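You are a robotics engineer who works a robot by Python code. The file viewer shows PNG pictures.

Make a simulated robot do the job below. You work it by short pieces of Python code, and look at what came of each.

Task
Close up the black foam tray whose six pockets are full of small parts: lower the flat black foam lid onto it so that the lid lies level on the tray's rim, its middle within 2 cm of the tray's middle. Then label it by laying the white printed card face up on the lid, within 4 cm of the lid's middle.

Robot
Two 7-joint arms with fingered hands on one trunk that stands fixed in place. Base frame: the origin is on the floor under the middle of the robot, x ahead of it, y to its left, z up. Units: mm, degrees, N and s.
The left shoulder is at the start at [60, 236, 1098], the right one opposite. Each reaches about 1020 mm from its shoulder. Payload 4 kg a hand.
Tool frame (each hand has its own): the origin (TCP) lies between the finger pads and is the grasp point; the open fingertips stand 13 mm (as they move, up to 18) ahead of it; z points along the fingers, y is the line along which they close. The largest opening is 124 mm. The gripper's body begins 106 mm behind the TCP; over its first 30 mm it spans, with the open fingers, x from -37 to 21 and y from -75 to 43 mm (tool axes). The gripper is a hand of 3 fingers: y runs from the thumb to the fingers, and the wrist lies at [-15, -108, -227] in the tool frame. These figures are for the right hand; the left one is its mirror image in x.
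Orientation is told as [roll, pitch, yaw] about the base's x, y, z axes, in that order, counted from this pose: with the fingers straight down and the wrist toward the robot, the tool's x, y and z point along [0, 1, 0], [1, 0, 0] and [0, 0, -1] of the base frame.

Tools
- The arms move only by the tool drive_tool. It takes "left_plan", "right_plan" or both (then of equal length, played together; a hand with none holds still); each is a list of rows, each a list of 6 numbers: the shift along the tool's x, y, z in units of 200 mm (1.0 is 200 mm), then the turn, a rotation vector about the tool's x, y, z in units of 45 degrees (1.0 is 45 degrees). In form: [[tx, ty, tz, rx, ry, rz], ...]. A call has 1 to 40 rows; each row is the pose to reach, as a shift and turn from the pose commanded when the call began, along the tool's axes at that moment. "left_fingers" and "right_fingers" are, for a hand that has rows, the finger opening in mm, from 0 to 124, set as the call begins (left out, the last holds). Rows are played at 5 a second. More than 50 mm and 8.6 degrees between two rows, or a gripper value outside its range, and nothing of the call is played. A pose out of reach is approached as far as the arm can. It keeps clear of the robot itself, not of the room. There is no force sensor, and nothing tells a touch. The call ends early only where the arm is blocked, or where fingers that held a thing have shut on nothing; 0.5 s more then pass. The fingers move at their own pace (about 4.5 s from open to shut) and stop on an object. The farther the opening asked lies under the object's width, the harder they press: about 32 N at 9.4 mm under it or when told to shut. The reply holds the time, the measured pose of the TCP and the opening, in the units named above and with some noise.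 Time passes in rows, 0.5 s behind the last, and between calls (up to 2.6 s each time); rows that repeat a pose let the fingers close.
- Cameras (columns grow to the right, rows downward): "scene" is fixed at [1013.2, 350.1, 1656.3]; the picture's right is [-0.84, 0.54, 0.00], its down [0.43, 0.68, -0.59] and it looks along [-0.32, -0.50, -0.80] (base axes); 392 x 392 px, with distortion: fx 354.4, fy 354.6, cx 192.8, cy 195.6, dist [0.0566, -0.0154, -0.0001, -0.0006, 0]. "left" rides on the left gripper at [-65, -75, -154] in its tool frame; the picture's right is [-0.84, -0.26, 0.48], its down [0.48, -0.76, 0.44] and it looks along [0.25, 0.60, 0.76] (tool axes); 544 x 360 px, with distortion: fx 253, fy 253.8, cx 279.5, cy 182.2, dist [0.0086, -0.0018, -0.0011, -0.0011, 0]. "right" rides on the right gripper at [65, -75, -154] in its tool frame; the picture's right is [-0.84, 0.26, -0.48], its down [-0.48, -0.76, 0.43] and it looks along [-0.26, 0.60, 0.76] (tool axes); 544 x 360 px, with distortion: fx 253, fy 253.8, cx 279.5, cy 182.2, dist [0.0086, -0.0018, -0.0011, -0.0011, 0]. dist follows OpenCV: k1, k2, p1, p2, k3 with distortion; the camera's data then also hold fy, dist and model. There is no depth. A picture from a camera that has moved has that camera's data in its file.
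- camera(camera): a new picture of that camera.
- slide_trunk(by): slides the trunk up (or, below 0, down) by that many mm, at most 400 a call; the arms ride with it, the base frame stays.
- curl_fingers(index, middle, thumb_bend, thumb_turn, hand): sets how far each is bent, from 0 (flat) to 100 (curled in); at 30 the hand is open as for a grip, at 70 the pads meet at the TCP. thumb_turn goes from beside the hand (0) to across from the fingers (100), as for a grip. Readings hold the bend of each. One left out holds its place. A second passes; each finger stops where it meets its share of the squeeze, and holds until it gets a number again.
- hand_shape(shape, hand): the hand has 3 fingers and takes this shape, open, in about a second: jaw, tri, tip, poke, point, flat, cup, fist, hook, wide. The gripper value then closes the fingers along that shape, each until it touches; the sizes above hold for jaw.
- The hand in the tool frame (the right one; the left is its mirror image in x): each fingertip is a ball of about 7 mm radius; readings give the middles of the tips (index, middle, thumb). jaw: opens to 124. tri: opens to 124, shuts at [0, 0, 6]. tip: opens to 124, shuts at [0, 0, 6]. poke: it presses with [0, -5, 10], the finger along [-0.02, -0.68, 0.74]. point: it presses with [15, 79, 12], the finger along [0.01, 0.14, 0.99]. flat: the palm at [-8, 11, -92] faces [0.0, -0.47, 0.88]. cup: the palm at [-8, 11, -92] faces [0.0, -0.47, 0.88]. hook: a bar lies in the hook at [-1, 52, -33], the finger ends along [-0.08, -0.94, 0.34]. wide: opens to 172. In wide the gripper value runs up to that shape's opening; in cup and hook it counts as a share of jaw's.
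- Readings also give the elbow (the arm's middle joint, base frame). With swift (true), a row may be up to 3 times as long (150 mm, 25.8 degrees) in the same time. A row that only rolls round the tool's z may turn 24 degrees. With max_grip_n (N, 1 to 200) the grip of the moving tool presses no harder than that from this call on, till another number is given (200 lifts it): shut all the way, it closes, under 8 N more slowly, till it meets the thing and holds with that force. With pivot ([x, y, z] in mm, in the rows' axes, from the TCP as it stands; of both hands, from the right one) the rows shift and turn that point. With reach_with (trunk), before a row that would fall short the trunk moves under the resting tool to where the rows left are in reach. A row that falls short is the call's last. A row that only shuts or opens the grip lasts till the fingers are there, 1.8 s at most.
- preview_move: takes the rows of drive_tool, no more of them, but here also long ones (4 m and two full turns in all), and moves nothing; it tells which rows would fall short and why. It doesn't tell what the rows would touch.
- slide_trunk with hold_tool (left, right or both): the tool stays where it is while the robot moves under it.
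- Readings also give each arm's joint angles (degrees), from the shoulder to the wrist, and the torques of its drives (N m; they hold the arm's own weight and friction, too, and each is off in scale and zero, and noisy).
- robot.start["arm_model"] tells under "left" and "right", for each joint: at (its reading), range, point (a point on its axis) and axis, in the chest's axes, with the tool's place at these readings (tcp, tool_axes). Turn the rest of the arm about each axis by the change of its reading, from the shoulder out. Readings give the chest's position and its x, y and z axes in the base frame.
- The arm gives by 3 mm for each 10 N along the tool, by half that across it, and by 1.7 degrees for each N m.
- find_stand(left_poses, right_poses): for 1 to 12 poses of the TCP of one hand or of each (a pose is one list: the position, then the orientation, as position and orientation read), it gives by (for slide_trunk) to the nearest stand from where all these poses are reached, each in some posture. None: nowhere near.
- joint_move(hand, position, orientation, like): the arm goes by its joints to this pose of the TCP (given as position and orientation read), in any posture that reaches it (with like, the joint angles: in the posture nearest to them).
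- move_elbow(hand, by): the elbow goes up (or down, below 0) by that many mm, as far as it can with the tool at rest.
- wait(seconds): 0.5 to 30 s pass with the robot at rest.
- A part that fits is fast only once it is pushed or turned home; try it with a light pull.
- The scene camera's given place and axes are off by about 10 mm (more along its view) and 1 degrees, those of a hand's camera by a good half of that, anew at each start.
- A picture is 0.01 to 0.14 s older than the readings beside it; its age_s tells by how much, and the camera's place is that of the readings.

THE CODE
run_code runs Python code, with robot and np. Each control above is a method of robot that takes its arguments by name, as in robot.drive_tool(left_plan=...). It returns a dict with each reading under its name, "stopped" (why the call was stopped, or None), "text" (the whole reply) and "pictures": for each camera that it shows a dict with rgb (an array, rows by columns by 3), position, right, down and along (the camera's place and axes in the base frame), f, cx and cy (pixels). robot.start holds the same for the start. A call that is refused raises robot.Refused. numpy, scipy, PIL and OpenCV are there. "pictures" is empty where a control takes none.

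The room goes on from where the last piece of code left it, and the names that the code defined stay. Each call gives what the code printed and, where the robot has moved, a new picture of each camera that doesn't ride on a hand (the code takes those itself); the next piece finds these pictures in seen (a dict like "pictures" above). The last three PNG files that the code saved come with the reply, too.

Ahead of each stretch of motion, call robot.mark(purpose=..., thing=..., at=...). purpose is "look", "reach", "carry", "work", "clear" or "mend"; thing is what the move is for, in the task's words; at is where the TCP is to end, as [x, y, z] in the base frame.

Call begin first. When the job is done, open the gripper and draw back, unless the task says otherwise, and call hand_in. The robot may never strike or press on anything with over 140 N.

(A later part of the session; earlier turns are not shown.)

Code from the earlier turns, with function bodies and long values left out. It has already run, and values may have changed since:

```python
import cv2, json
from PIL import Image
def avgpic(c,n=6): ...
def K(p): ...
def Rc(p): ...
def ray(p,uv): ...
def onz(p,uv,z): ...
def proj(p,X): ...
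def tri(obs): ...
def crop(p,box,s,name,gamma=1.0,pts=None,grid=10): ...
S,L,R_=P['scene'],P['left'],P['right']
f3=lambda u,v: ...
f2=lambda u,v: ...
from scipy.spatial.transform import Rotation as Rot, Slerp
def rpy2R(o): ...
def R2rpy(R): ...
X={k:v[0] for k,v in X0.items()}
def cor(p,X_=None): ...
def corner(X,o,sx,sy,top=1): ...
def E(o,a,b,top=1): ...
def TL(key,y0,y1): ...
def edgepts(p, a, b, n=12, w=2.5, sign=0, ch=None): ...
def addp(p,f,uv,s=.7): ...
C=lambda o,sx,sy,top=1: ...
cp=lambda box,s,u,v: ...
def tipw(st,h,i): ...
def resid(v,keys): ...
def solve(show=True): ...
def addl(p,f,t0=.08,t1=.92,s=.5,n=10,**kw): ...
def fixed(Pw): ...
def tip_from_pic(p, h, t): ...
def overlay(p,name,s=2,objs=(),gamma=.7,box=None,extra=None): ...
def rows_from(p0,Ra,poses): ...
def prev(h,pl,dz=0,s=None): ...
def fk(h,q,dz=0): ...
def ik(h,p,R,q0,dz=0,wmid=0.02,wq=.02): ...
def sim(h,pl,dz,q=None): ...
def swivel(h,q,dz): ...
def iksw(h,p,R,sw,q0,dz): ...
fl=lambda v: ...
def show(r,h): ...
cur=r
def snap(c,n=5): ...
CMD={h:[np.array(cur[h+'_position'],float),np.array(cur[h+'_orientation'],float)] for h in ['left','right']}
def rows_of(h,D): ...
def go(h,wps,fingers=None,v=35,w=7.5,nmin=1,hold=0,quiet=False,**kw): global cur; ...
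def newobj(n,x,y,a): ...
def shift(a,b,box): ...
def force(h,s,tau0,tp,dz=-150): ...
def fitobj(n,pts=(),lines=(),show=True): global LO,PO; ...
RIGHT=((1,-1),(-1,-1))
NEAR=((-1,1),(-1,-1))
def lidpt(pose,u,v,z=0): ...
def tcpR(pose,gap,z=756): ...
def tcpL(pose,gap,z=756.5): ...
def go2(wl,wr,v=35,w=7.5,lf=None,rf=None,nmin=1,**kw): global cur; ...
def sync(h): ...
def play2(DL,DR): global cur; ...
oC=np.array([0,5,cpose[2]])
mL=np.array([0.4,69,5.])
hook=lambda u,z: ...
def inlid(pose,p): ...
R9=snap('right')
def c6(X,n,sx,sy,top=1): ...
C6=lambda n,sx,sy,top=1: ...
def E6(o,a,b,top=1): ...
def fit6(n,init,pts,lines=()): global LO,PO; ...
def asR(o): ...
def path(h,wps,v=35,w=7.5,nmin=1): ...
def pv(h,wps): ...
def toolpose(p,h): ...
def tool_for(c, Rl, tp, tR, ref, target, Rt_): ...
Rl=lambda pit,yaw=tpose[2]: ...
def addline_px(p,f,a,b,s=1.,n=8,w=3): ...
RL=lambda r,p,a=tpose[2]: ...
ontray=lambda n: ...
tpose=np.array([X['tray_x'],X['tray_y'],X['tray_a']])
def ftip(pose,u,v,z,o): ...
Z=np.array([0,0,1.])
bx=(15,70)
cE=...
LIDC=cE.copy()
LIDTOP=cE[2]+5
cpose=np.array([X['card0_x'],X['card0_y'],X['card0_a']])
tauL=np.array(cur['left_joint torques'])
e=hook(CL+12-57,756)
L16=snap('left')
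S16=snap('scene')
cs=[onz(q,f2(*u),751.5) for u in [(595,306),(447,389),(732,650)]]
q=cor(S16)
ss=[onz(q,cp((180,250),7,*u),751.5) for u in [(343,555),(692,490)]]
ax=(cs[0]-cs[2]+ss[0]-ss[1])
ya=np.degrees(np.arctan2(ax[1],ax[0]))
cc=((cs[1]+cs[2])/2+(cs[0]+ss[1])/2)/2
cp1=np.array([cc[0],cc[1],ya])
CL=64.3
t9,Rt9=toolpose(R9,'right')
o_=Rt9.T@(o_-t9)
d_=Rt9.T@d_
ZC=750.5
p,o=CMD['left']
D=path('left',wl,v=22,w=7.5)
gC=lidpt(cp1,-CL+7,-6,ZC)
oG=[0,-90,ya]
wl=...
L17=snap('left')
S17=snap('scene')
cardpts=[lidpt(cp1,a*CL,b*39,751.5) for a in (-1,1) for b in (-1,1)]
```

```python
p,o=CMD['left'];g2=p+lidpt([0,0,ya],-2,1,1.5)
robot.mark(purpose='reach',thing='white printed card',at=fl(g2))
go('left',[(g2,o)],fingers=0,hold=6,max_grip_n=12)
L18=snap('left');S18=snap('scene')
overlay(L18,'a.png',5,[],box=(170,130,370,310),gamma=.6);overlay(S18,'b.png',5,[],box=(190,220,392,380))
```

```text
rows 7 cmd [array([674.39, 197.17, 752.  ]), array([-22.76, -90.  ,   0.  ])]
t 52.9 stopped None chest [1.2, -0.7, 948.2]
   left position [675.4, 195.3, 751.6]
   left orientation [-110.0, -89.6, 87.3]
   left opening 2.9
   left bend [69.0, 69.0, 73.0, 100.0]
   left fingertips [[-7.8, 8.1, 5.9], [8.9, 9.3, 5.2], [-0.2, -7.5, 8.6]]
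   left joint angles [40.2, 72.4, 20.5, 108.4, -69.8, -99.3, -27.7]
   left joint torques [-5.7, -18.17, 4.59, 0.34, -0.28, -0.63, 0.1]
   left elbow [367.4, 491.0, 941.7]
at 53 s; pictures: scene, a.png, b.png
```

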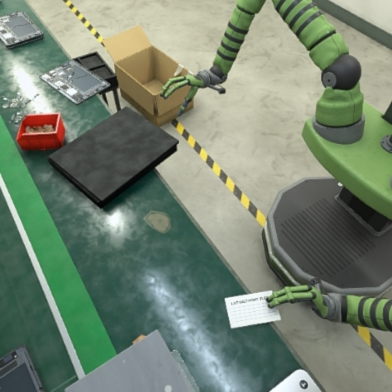

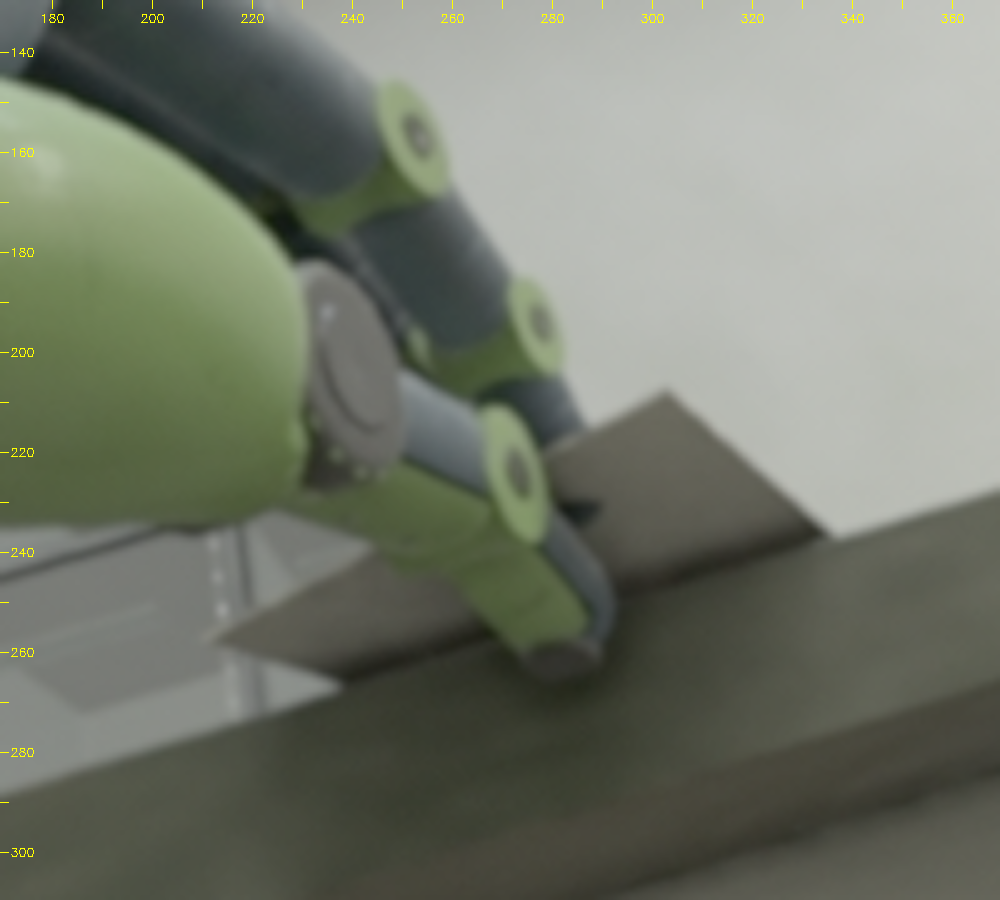

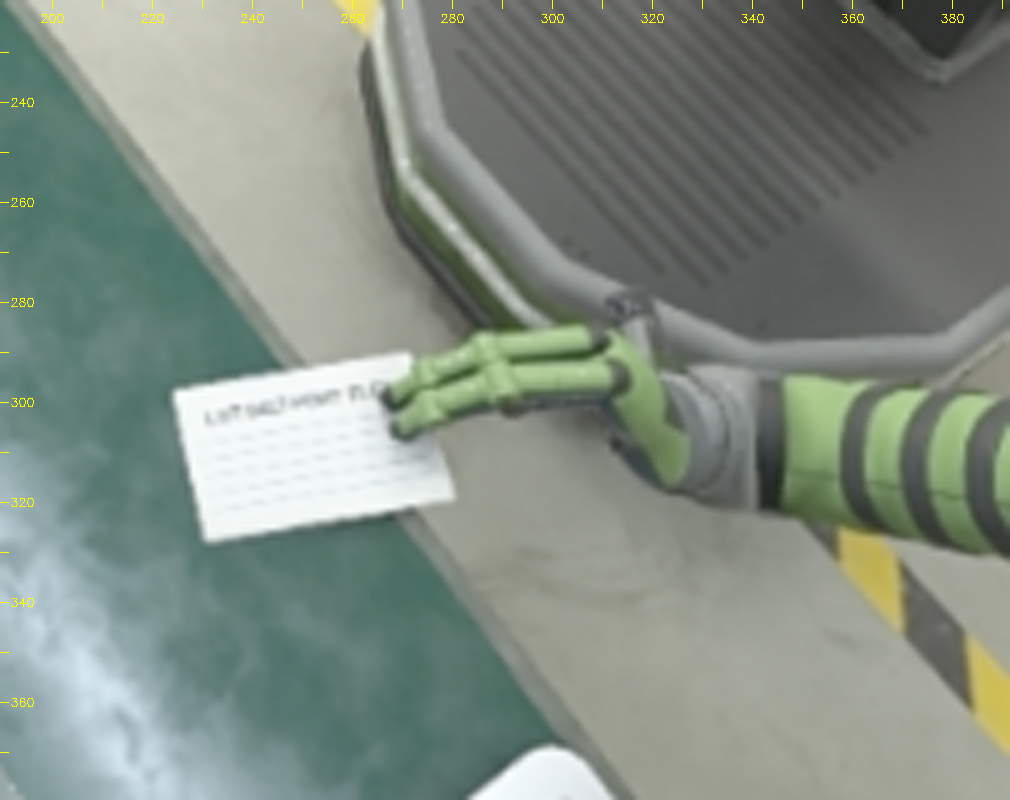

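```python
p,o=CMD['left'];YA=-46.;lp=np.array([LIDC[0],LIDC[1],YA])
hovC=lidpt(lp,-28,-6,893)
wl=[(p+[2,-8,55],[0,-88,-24]),([705,-60,885],[0,-72,-35]),([745,-340,905],[0,-59,-44]),(hovC,[0,-56,YA])]
pv('left',wl+[(lidpt(lp,-28,-6,860),[0,-56,YA]),(lidpt(lp,-50,-6,815),[0,-56,YA])])
robot.mark(purpose='carry',thing='white printed card',at=fl(lidpt(lp,-50,-6,815)))
go('left',wl,v=38,w=5)
L19=snap('left');S19=snap('scene');R19=snap('right');st19=cur
overlay(L19,'a.png',2,[],gamma=.7,extra=[LIDC+[0,0,5]]);overlay(S19,'b.png',6,[],box=(15,70,225,220),extra=[LIDC+[0,0,5]]);overlay(R19,'c.png',2,[],gamma=.7)
```

```text
every row is in reach
left fingertips at the last pose, as now bent (base frame): [[749.0, -466.0, 819.0], [761.0, -454.0, 820.0], [750.0, -456.0, 805.0]]
rows 22 cmd [array([ 762.57, -468.87,  893.  ]), array([  0., -56., -46.])]
t 57.9 stopped None chest [0.5, -2.4, 946.9]
   left position [763.6, -468.6, 892.1]
   left orientation [-0.1, -56.0, -45.6]
   left opening 0.0
   left bend [70.0, 69.0, 70.0, 100.0]
   left fingertips [[-8.4, 6.1, 5.4], [9.2, 7.9, 4.9], [-0.7, -7.1, 8.0]]
   left joint angles [-29.7, 88.0, 34.3, 42.4, -12.4, -23.4, -39.0]
   left joint torques [-8.37, -27.24, 5.13, -7.09, -0.41, -1.08, 0.24]
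   left elbow [396.7, 23.8, 1003.6]
at 58 s; pictures: scene, a.png, b.png, c.png
```

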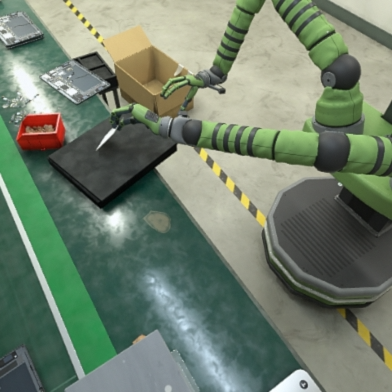

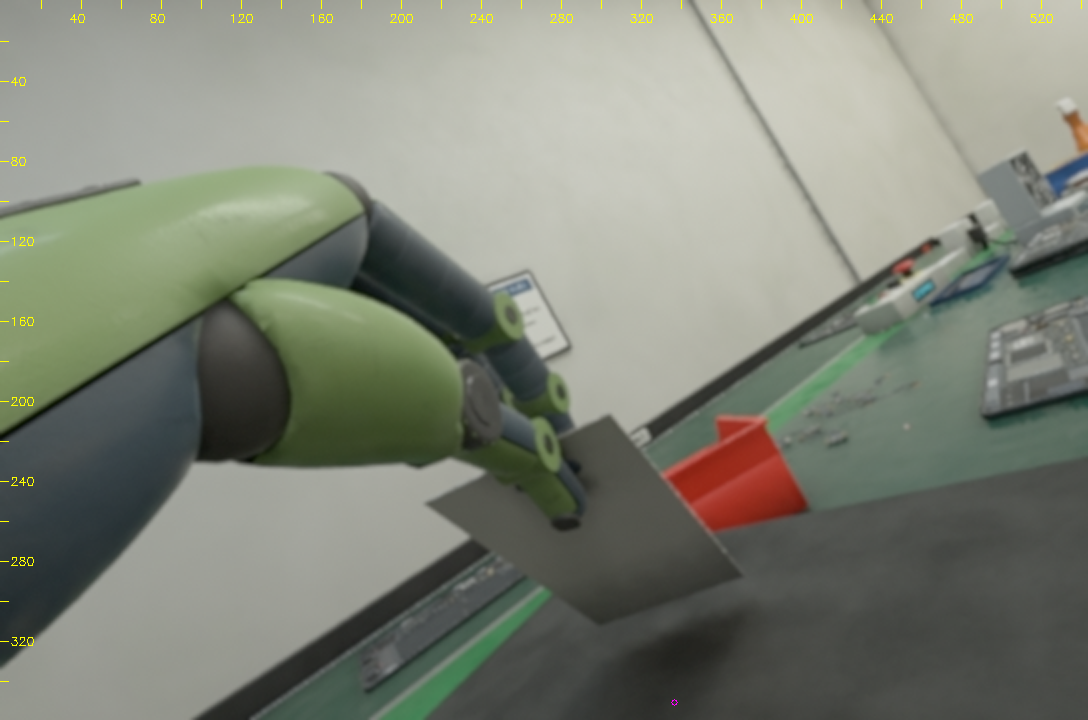

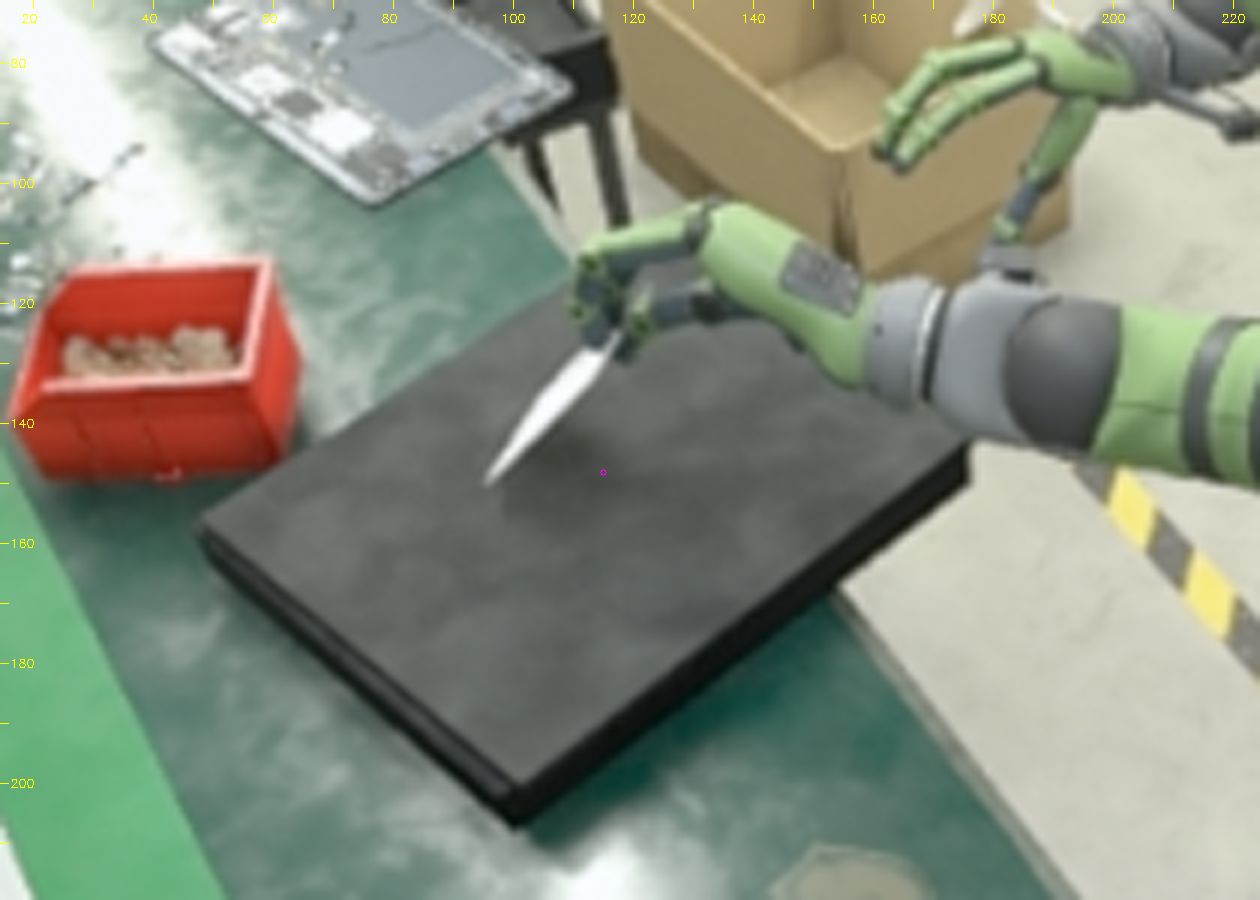

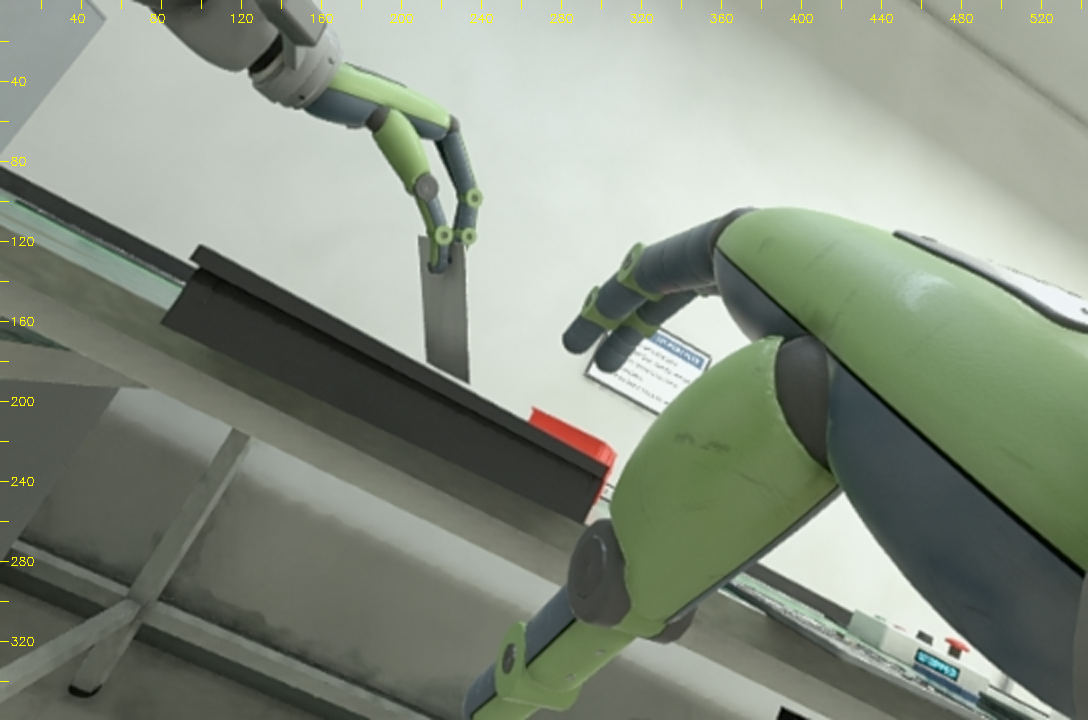

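```python
X['cardL'],X['cardW']=128.5,77.5
cK,RlK=fit6('cardA',[790,-490,860,0,42,-46],[(L19,(-1,-1,0),f2(610,413),1.5),(L19,(-1,1,0),f2(424,504),1.5),(L19,(1,1,0),f2(600,625),1.),(L19,(1,-1,0),f2(744,576),1.),
  (S19,(1,1),cp(bx,6,485,487),.5),(R19,(-1,1),f2(419,235),1.5),(R19,(-1,-1),f2(465,243),2)])
print([RlK.T@(tipw(cur,'left',i)-cK)+[64,0,0] for i in range(3)])
overlay(R19,'a.png',6,[],box=(60,0,260,200),gamma=.7,extra=[tipw(cur,'left',i) for i in range(3)])
tl,Rl_=np.array(cur['left_position']),rpy2R(cur['left_orientation'])
for nm,uv in [('thumb end',(436,274)),('thumb back',(428,268)),('IP back',(430,235)),('MCP back',(412,188)),('heel',(350,128)),('cuff',(290,108)),('wrist',(235,70))]:
    o_,d_=ray(cor(R19),f2(*uv));o2=Rl_.T@(o_-tl);d2=Rl_.T@d_;s=(0-o2[0])/d2[0];print(nm,o2+d2*s,(o_+d_*s)[2]-tl[2])
```

```text
cardA [ 792.12 -492.87  855.06    1.96   50.95  -46.93] rms 0.5477565384291442
  bottom corners NL,NR,FR,FL [array([ 792.97, -437.02,  905.17]), array([ 734.98, -488.41,  903.49]), array([ 790.26, -547.53,  803.69]), array([ 848.25, -496.14,  805.37])]
[array([ 15.29, -12.41,   2.42]), array([14.06,  5.24,  3.09]), array([21.53, -5.25, -9.83])]
thumb end [  0.   -11.63  15.29] -18.191917210493216
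thumb back [  0.   -17.49   7.16] -18.510100727197823
IP back [  0.    -6.06 -18.3 ] 5.210647490056317
MCP back [  0.    -9.53 -58.64] 24.89294217677923
heel [   0.    -43.69 -110.33] 25.472930630501537
cuff [   0.    -79.18 -129.7 ] 6.884850413190634
wrist [   0.   -101.93 -154.31] 1.7814354658174807
at 58 s; pictures: a.png
```

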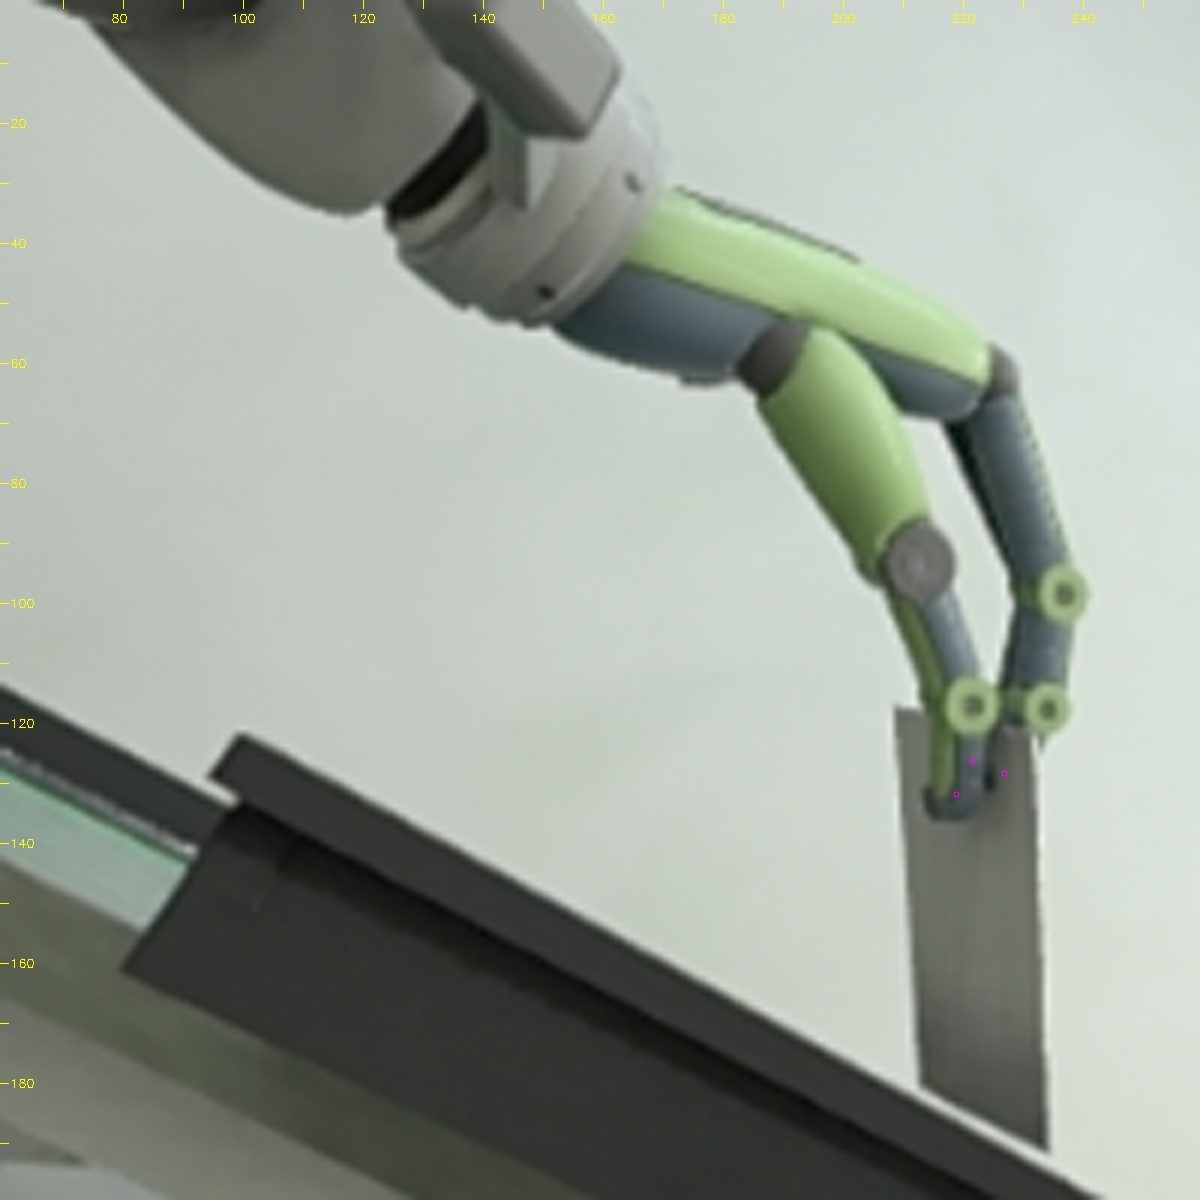

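```python
YA=X['cardA_a'];lp=np.array([LIDC[0],LIDC[1],YA]);pc,Rcmd=CMD['left'][0],rpy2R(CMD['left'][1])
w1=tool_for(cK,RlK,pc,Rcmd,np.array([64.25,0,-1.]),lidpt(lp,64.25,0,LIDTOP-0.5),Rot.from_euler('xyz',[0,47,YA],degrees=True).as_matrix())
Rw=w1[1];print(w1[0],R2rpy(Rw))
nn=np.array([0,.956,.29]);tt=np.array([0,-.29,.956]);tipT=np.array([0,-17.5,8.])
def tcp_edge(ang,s):
    a=np.radians(ang);return lidpt(lp,64.25-128.5*np.cos(a),-5,LIDTOP+128.5*np.sin(a))-Rw@(tipT+9*nn-s*tt)
arc=[(tcp_edge(a,s),Rw) for a,s in [(33,19),(22,15),(12.5,10)]]
for pp,_ in [(tcp_edge(42.5,21.5),0)]+arc: print(pp,'thumb low',(pp+Rw@[0,-27.5,7])[2]-LIDTOP,'cam',pp+Rw@[-65,-75,-154])
pv('left',[w1]+arc)
robot.mark(purpose='carry',thing='white printed card',at=fl(arc[-1][0]))
go('left',[w1],v=8,w=3)
go('left',[w1],fingers=20)
L20=snap('left');S20=snap('scene');R20=snap('right')
overlay(L20,'a.png',2,[],gamma=.7,extra=[LIDC+[0,0,5]]);overlay(S20,'b.png',6,[],box=(15,70,225,220),extra=[LIDC+[0,0,5]]);overlay(R20,'c.png',6,[],box=(60,0,260,200),gamma=.7,extra=[tipw(cur,'left',i) for i in range(3)])
```

```text
[ 769.47 -474.69  874.4 ] [ -2.8  -59.89 -42.14]
[ 768.89 -473.01  875.99] thumb low 56.83585692170618 cam [ 601.78 -399.21  889.87]
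[ 758.81 -462.27  860.98] thumb low 41.83345419921932 cam [ 591.7  -388.46  874.87]
[ 749.15 -451.99  842.05] thumb low 22.904002184443925 cam [ 582.04 -378.19  855.94]
[ 742.47 -444.93  825.38] thumb low 6.229191234934319 cam [ 575.36 -371.12  839.27]
every row is in reach
left fingertips at the last pose, as now bent (base frame): [[743.0, -457.0, 829.0], [756.0, -445.0, 830.0], [744.0, -449.0, 816.0]]
rows 5 cmd [array([ 769.47, -474.69,  874.4 ]), array([ -2.8 , -59.89, -42.14])]
t 59.4 stopped None chest [0.5, -2.5, 946.9]
   left position [771.2, -475.2, 874.3]
   left orientation [-3.2, -59.7, -41.7]
   left opening 0.0
   left bend [70.0, 69.0, 70.0, 100.0]
   left fingertips [[-8.4, 6.1, 5.4], [9.2, 7.9, 4.9], [-0.7, -7.1, 8.0]]
   left joint angles [-30.2, 93.5, 36.7, 36.6, -20.4, -26.6, -33.2]
   left joint torques [-8.07, -26.95, 4.26, -6.37, -0.38, -1.08, 0.23]
   left elbow [391.5, 12.5, 971.2]
rows 1 cmd [array([ 769.47, -474.69,  874.4 ]), array([ -2.8 , -59.89, -42.14])]
t 61.4 stopped None chest [0.5, -2.5, 946.9]
   left position [771.0, -474.8, 874.7]
   left orientation [-3.2, -59.7, -41.7]
   left opening 19.9
   left bend [63.0, 64.0, 63.0, 100.0]
   left fingertips [[-9.5, 16.8, 5.3], [9.6, 16.8, 5.5], [0.5, -18.0, 7.7]]
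   left joint angles [-30.1, 93.3, 36.7, 36.9, -20.2, -26.7, -33.3]
   left joint torques [-8.02, -28.08, 3.99, -6.05, -0.25, -1.16, 0.16]
   left elbow [390.3, 11.7, 972.6]
at 61 s; pictures: scene, a.png, b.png, c.png
```

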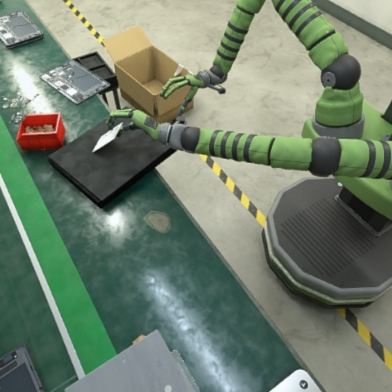

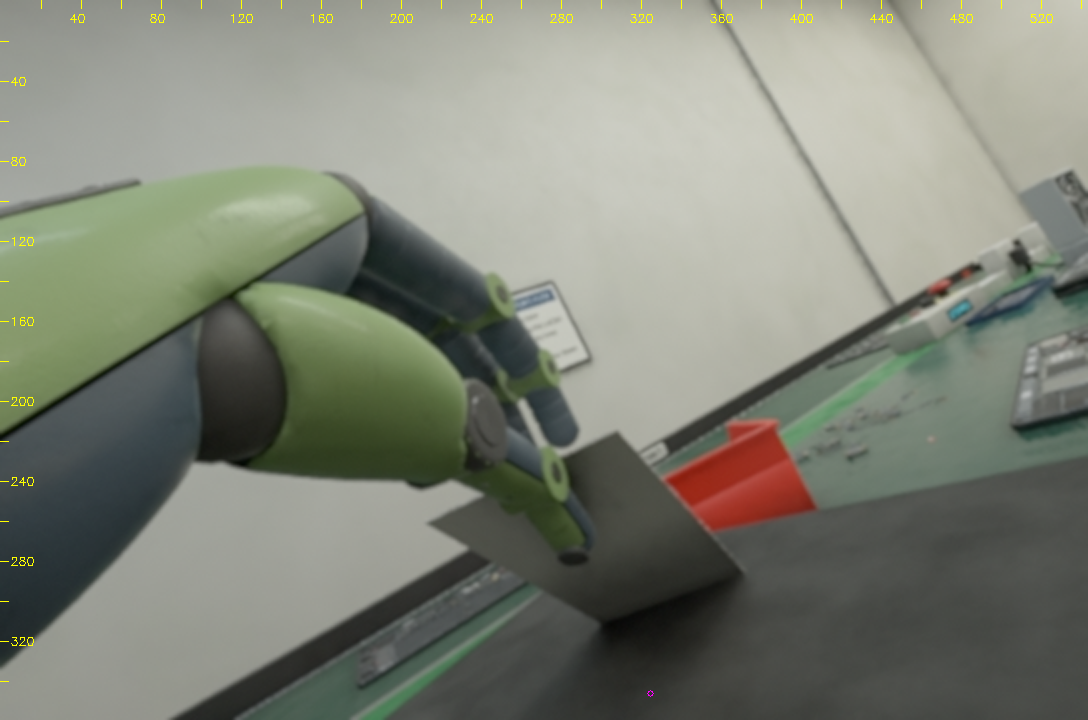

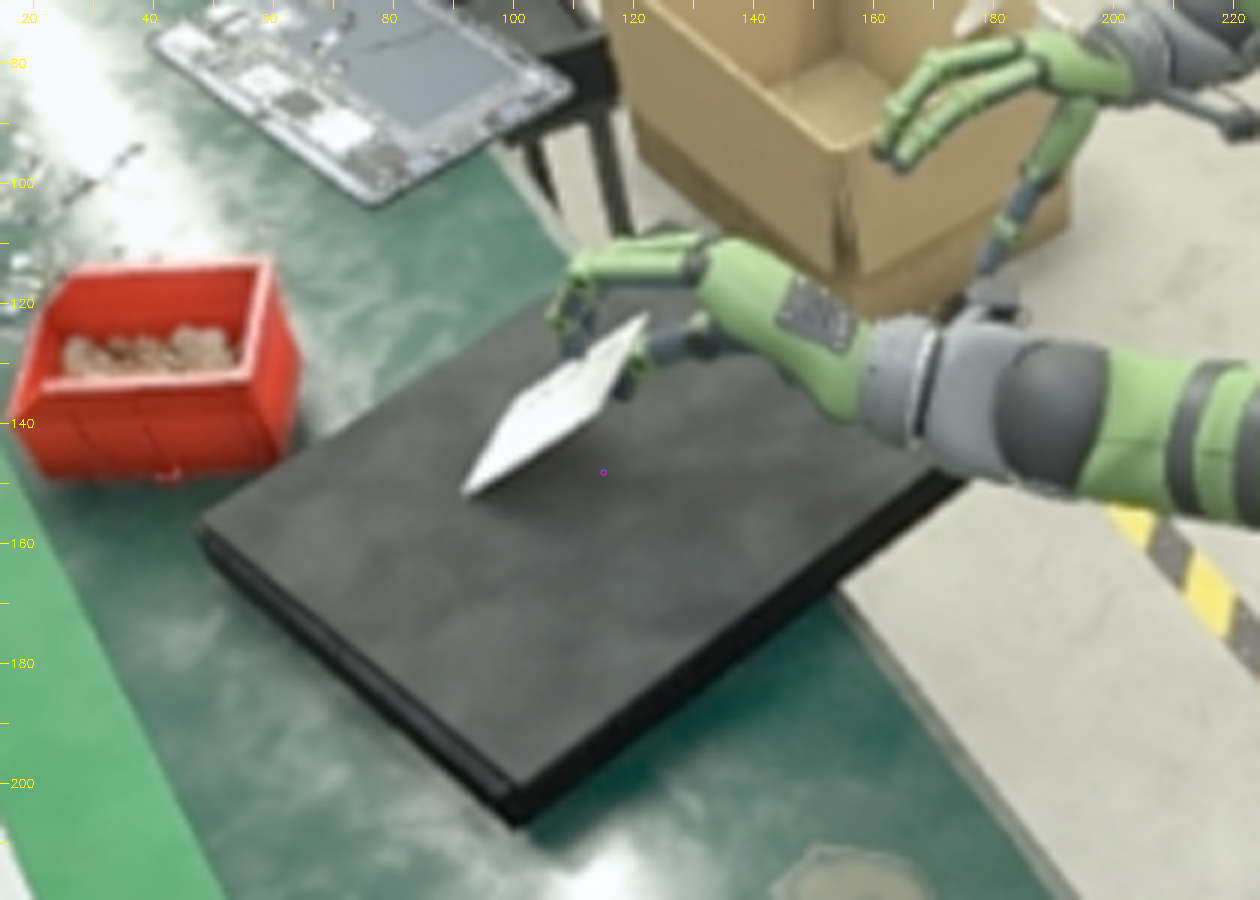

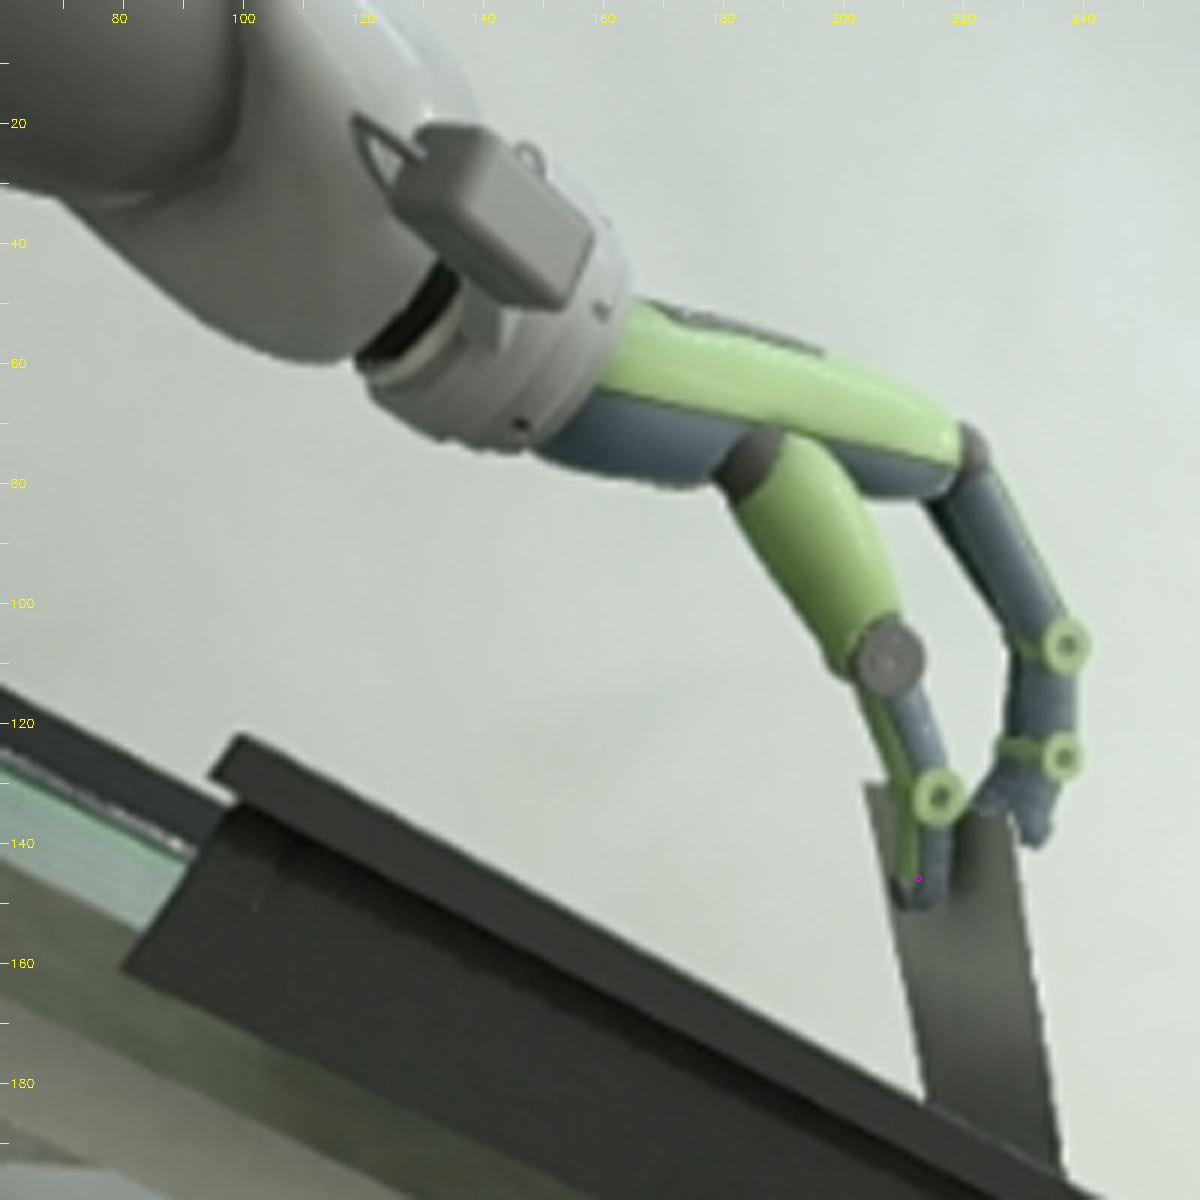

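```python
Ub=lidpt([0,0,YA],1,0,0);out=arc[-1][0]-Ub*30-Z*1
robot.mark(purpose='carry',thing='white printed card',at=fl(out))
go('left',arc+[(arc[-1][0]-Ub*8-Z*1,Rw),(out,Rw)],v=9,w=3)
L21=snap('left');S21=snap('scene');R21=snap('right')
overlay(L21,'a.png',2,[],gamma=.7,extra=[LIDC+[0,0,5]]);overlay(S21,'b.png',6,[],box=(15,70,225,220),extra=[LIDC+[0,0,5]]);overlay(R21,'c.png',6,[],box=(60,30,260,230),gamma=.7)
```

```text
rows 13 cmd [array([ 721.99, -423.01,  824.38]), array([ -2.8 , -59.89, -42.14])]
t 64.4 stopped None chest [0.8, -1.6, 949.7]
   left position [722.6, -424.6, 826.2]
   left orientation [-3.2, -59.7, -41.7]
   left opening 19.9
   left bend [63.0, 64.0, 63.0, 100.0]
   left fingertips [[-9.5, 16.8, 5.3], [9.6, 16.8, 5.5], [0.5, -18.0, 7.7]]
   left joint angles [-20.0, 87.0, 36.6, 65.1, -19.1, -43.7, -38.8]
   left joint torques [-7.48, -25.66, 7.0, -4.83, -0.53, -1.11, 0.15]
   left elbow [427.8, 82.0, 997.4]
at 64 s; pictures: scene, a.png, b.png, c.png
```

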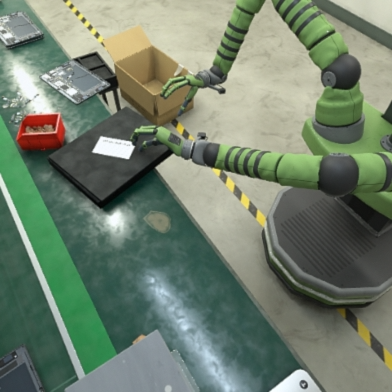

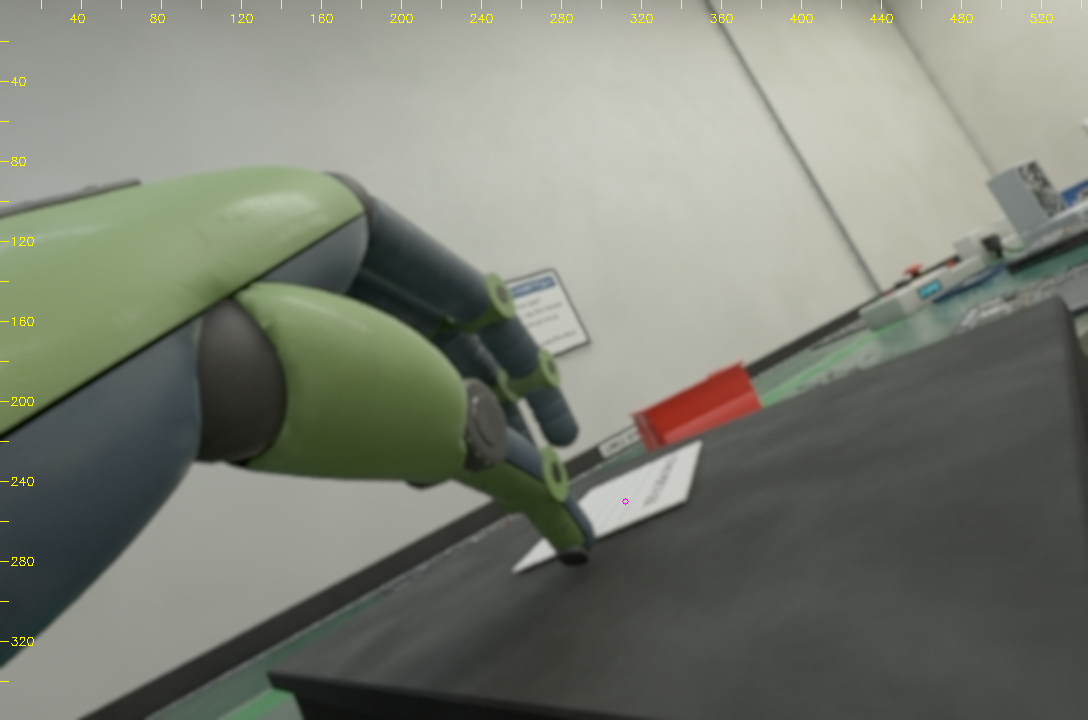

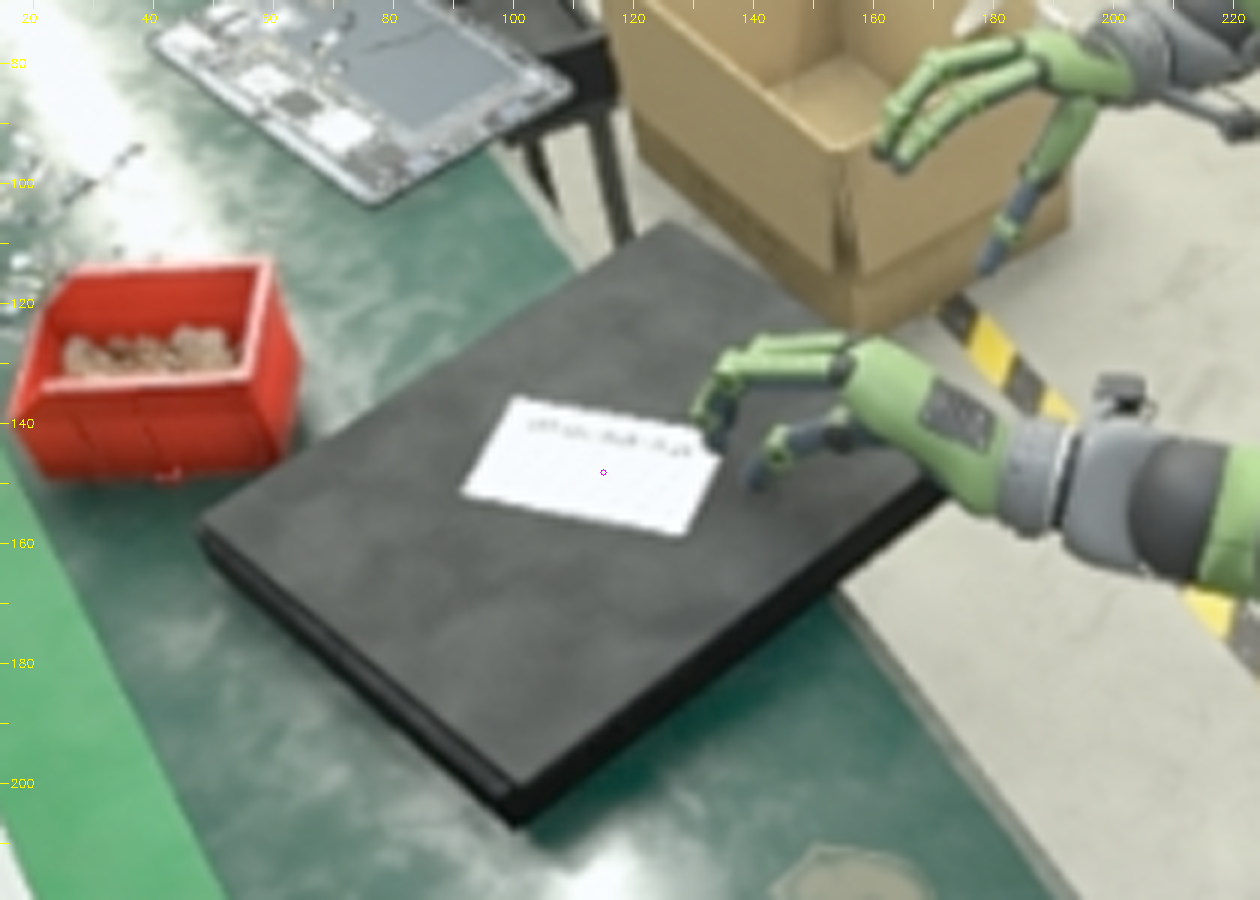

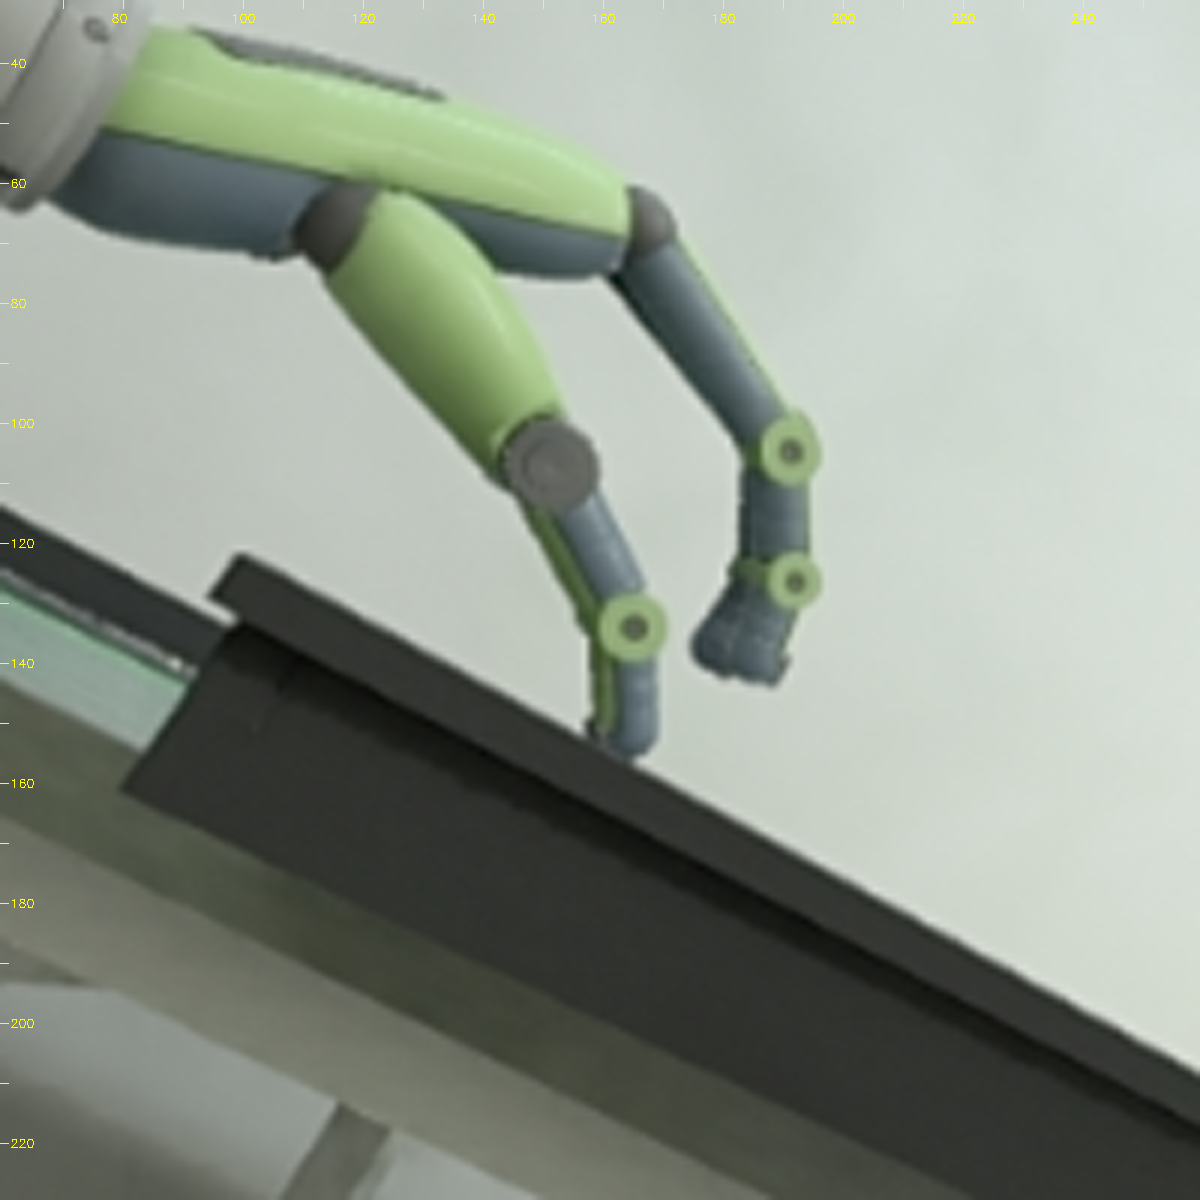

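```python
p,o=CMD['left'];fin=np.array([630,-240,940.])
wl=[(p-Ub*10+Z*38,o),(fin,[0,-48,-36])];pv('left',wl)
robot.mark(purpose='clear',thing='white printed card',at=fl(fin))
go('left',wl,v=36,w=5,fingers=100)
L22=snap('left');S22=snap('scene');R22=snap('right');q=cor(S22)
m=(S22['rgb'].min(2)>170).astype(np.uint8);m[:125]=0;m[168:]=0;m[:,:85]=0;m[:,145:]=0
n,lab,stt,_=cv2.connectedComponentsWithStats(m);k=1+np.argmax(stt[1:,4]);ys,xs=np.nonzero(lab==k)
W=np.array([onz(q,(x,y),LIDTOP+1.5)[:2] for x,y in zip(xs,ys)],np.float32);rc=cv2.minAreaRect(W);print('card',rc)
cF,RlF=fit6('lidF',list(cE)+[0,0,15.5],[(S22,(-1,1),cp(bx,6,984,427),2),(S22,(-1,-1),cp(bx,6,668,217),2),(S22,(1,-1),cp(bx,6,201,517),2),(S22,(1,1),cp(bx,6,521,786),2),(R22,(-1,1),f2(200,243),1.5),(R22,(-1,-1),f2(608,465),1.5)],
  [(S22,E6('lidF',*RIGHT),dict(w=2,t0=.3)),(S22,E6('lidF',*NEAR),dict(w=2)),(R22,E6('lidF',*NEAR),dict(w=3,t1=.6))])
print('lid vs tray',inlid(tpose,cF),'card vs lid',np.array(rc[0])-cF[:2])
d=np.abs(S22['rgb']-S['rgb']).mean(2);Image.fromarray(np.clip(d*4,0,255).astype(np.uint8)).resize((784,784)).save('c.png')
overlay(L22,'a.png',2,[],gamma=.7,extra=[cF+[0,0,5]]);overlay(S22,'b.png',3,[],gamma=.8)
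```

```text
every row is in reach
left fingertips at the last pose, as now bent (base frame): [[637.0, -257.0, 949.0], [648.0, -242.0, 949.0], [625.0, -237.0, 921.0]]
rows 9 cmd [array([ 630., -240.,  940.]), array([ -0., -48., -36.])]
t 66.8 stopped None chest [0.6, -1.1, 949.5]
   left position [630.5, -240.5, 939.5]
   left orientation [-0.4, -48.3, -35.6]
   left opening 101.5
   left bend [38.0, 38.0, 37.0, 99.0]
   left fingertips [[-8.6, 56.8, 4.5], [8.9, 56.7, 5.1], [1.1, -57.8, 4.5]]
   left joint angles [-10.9, 50.4, 37.6, 110.5, 14.0, -52.7, -51.4]
   left joint torques [-6.31, -19.2, 6.44, -6.1, -0.66, -0.82, 0.15]
   left elbow [376.2, 234.2, 1197.3]
card ((787.0689086914062, -490.88946533203125), (78.85336303710938, 128.5647735595703), 44.10597229003906)
lidF [ 785.68 -485.45  787.71   -0.29   -0.24   15.64] rms 0.8344962375220593
  bottom corners NL,NR,FR,FL [array([ 585.43, -401.78,  781.35]), array([ 658.01, -661.  ,  782.7 ]), array([ 985.99, -569.16,  784.15]), array([ 913.41, -309.94,  782.8 ])]
lid vs tray [-4.84  4.47] card vs lid [ 1.39 -5.44]
at 67 s; pictures: scene, c.png, a.png, b.png
```

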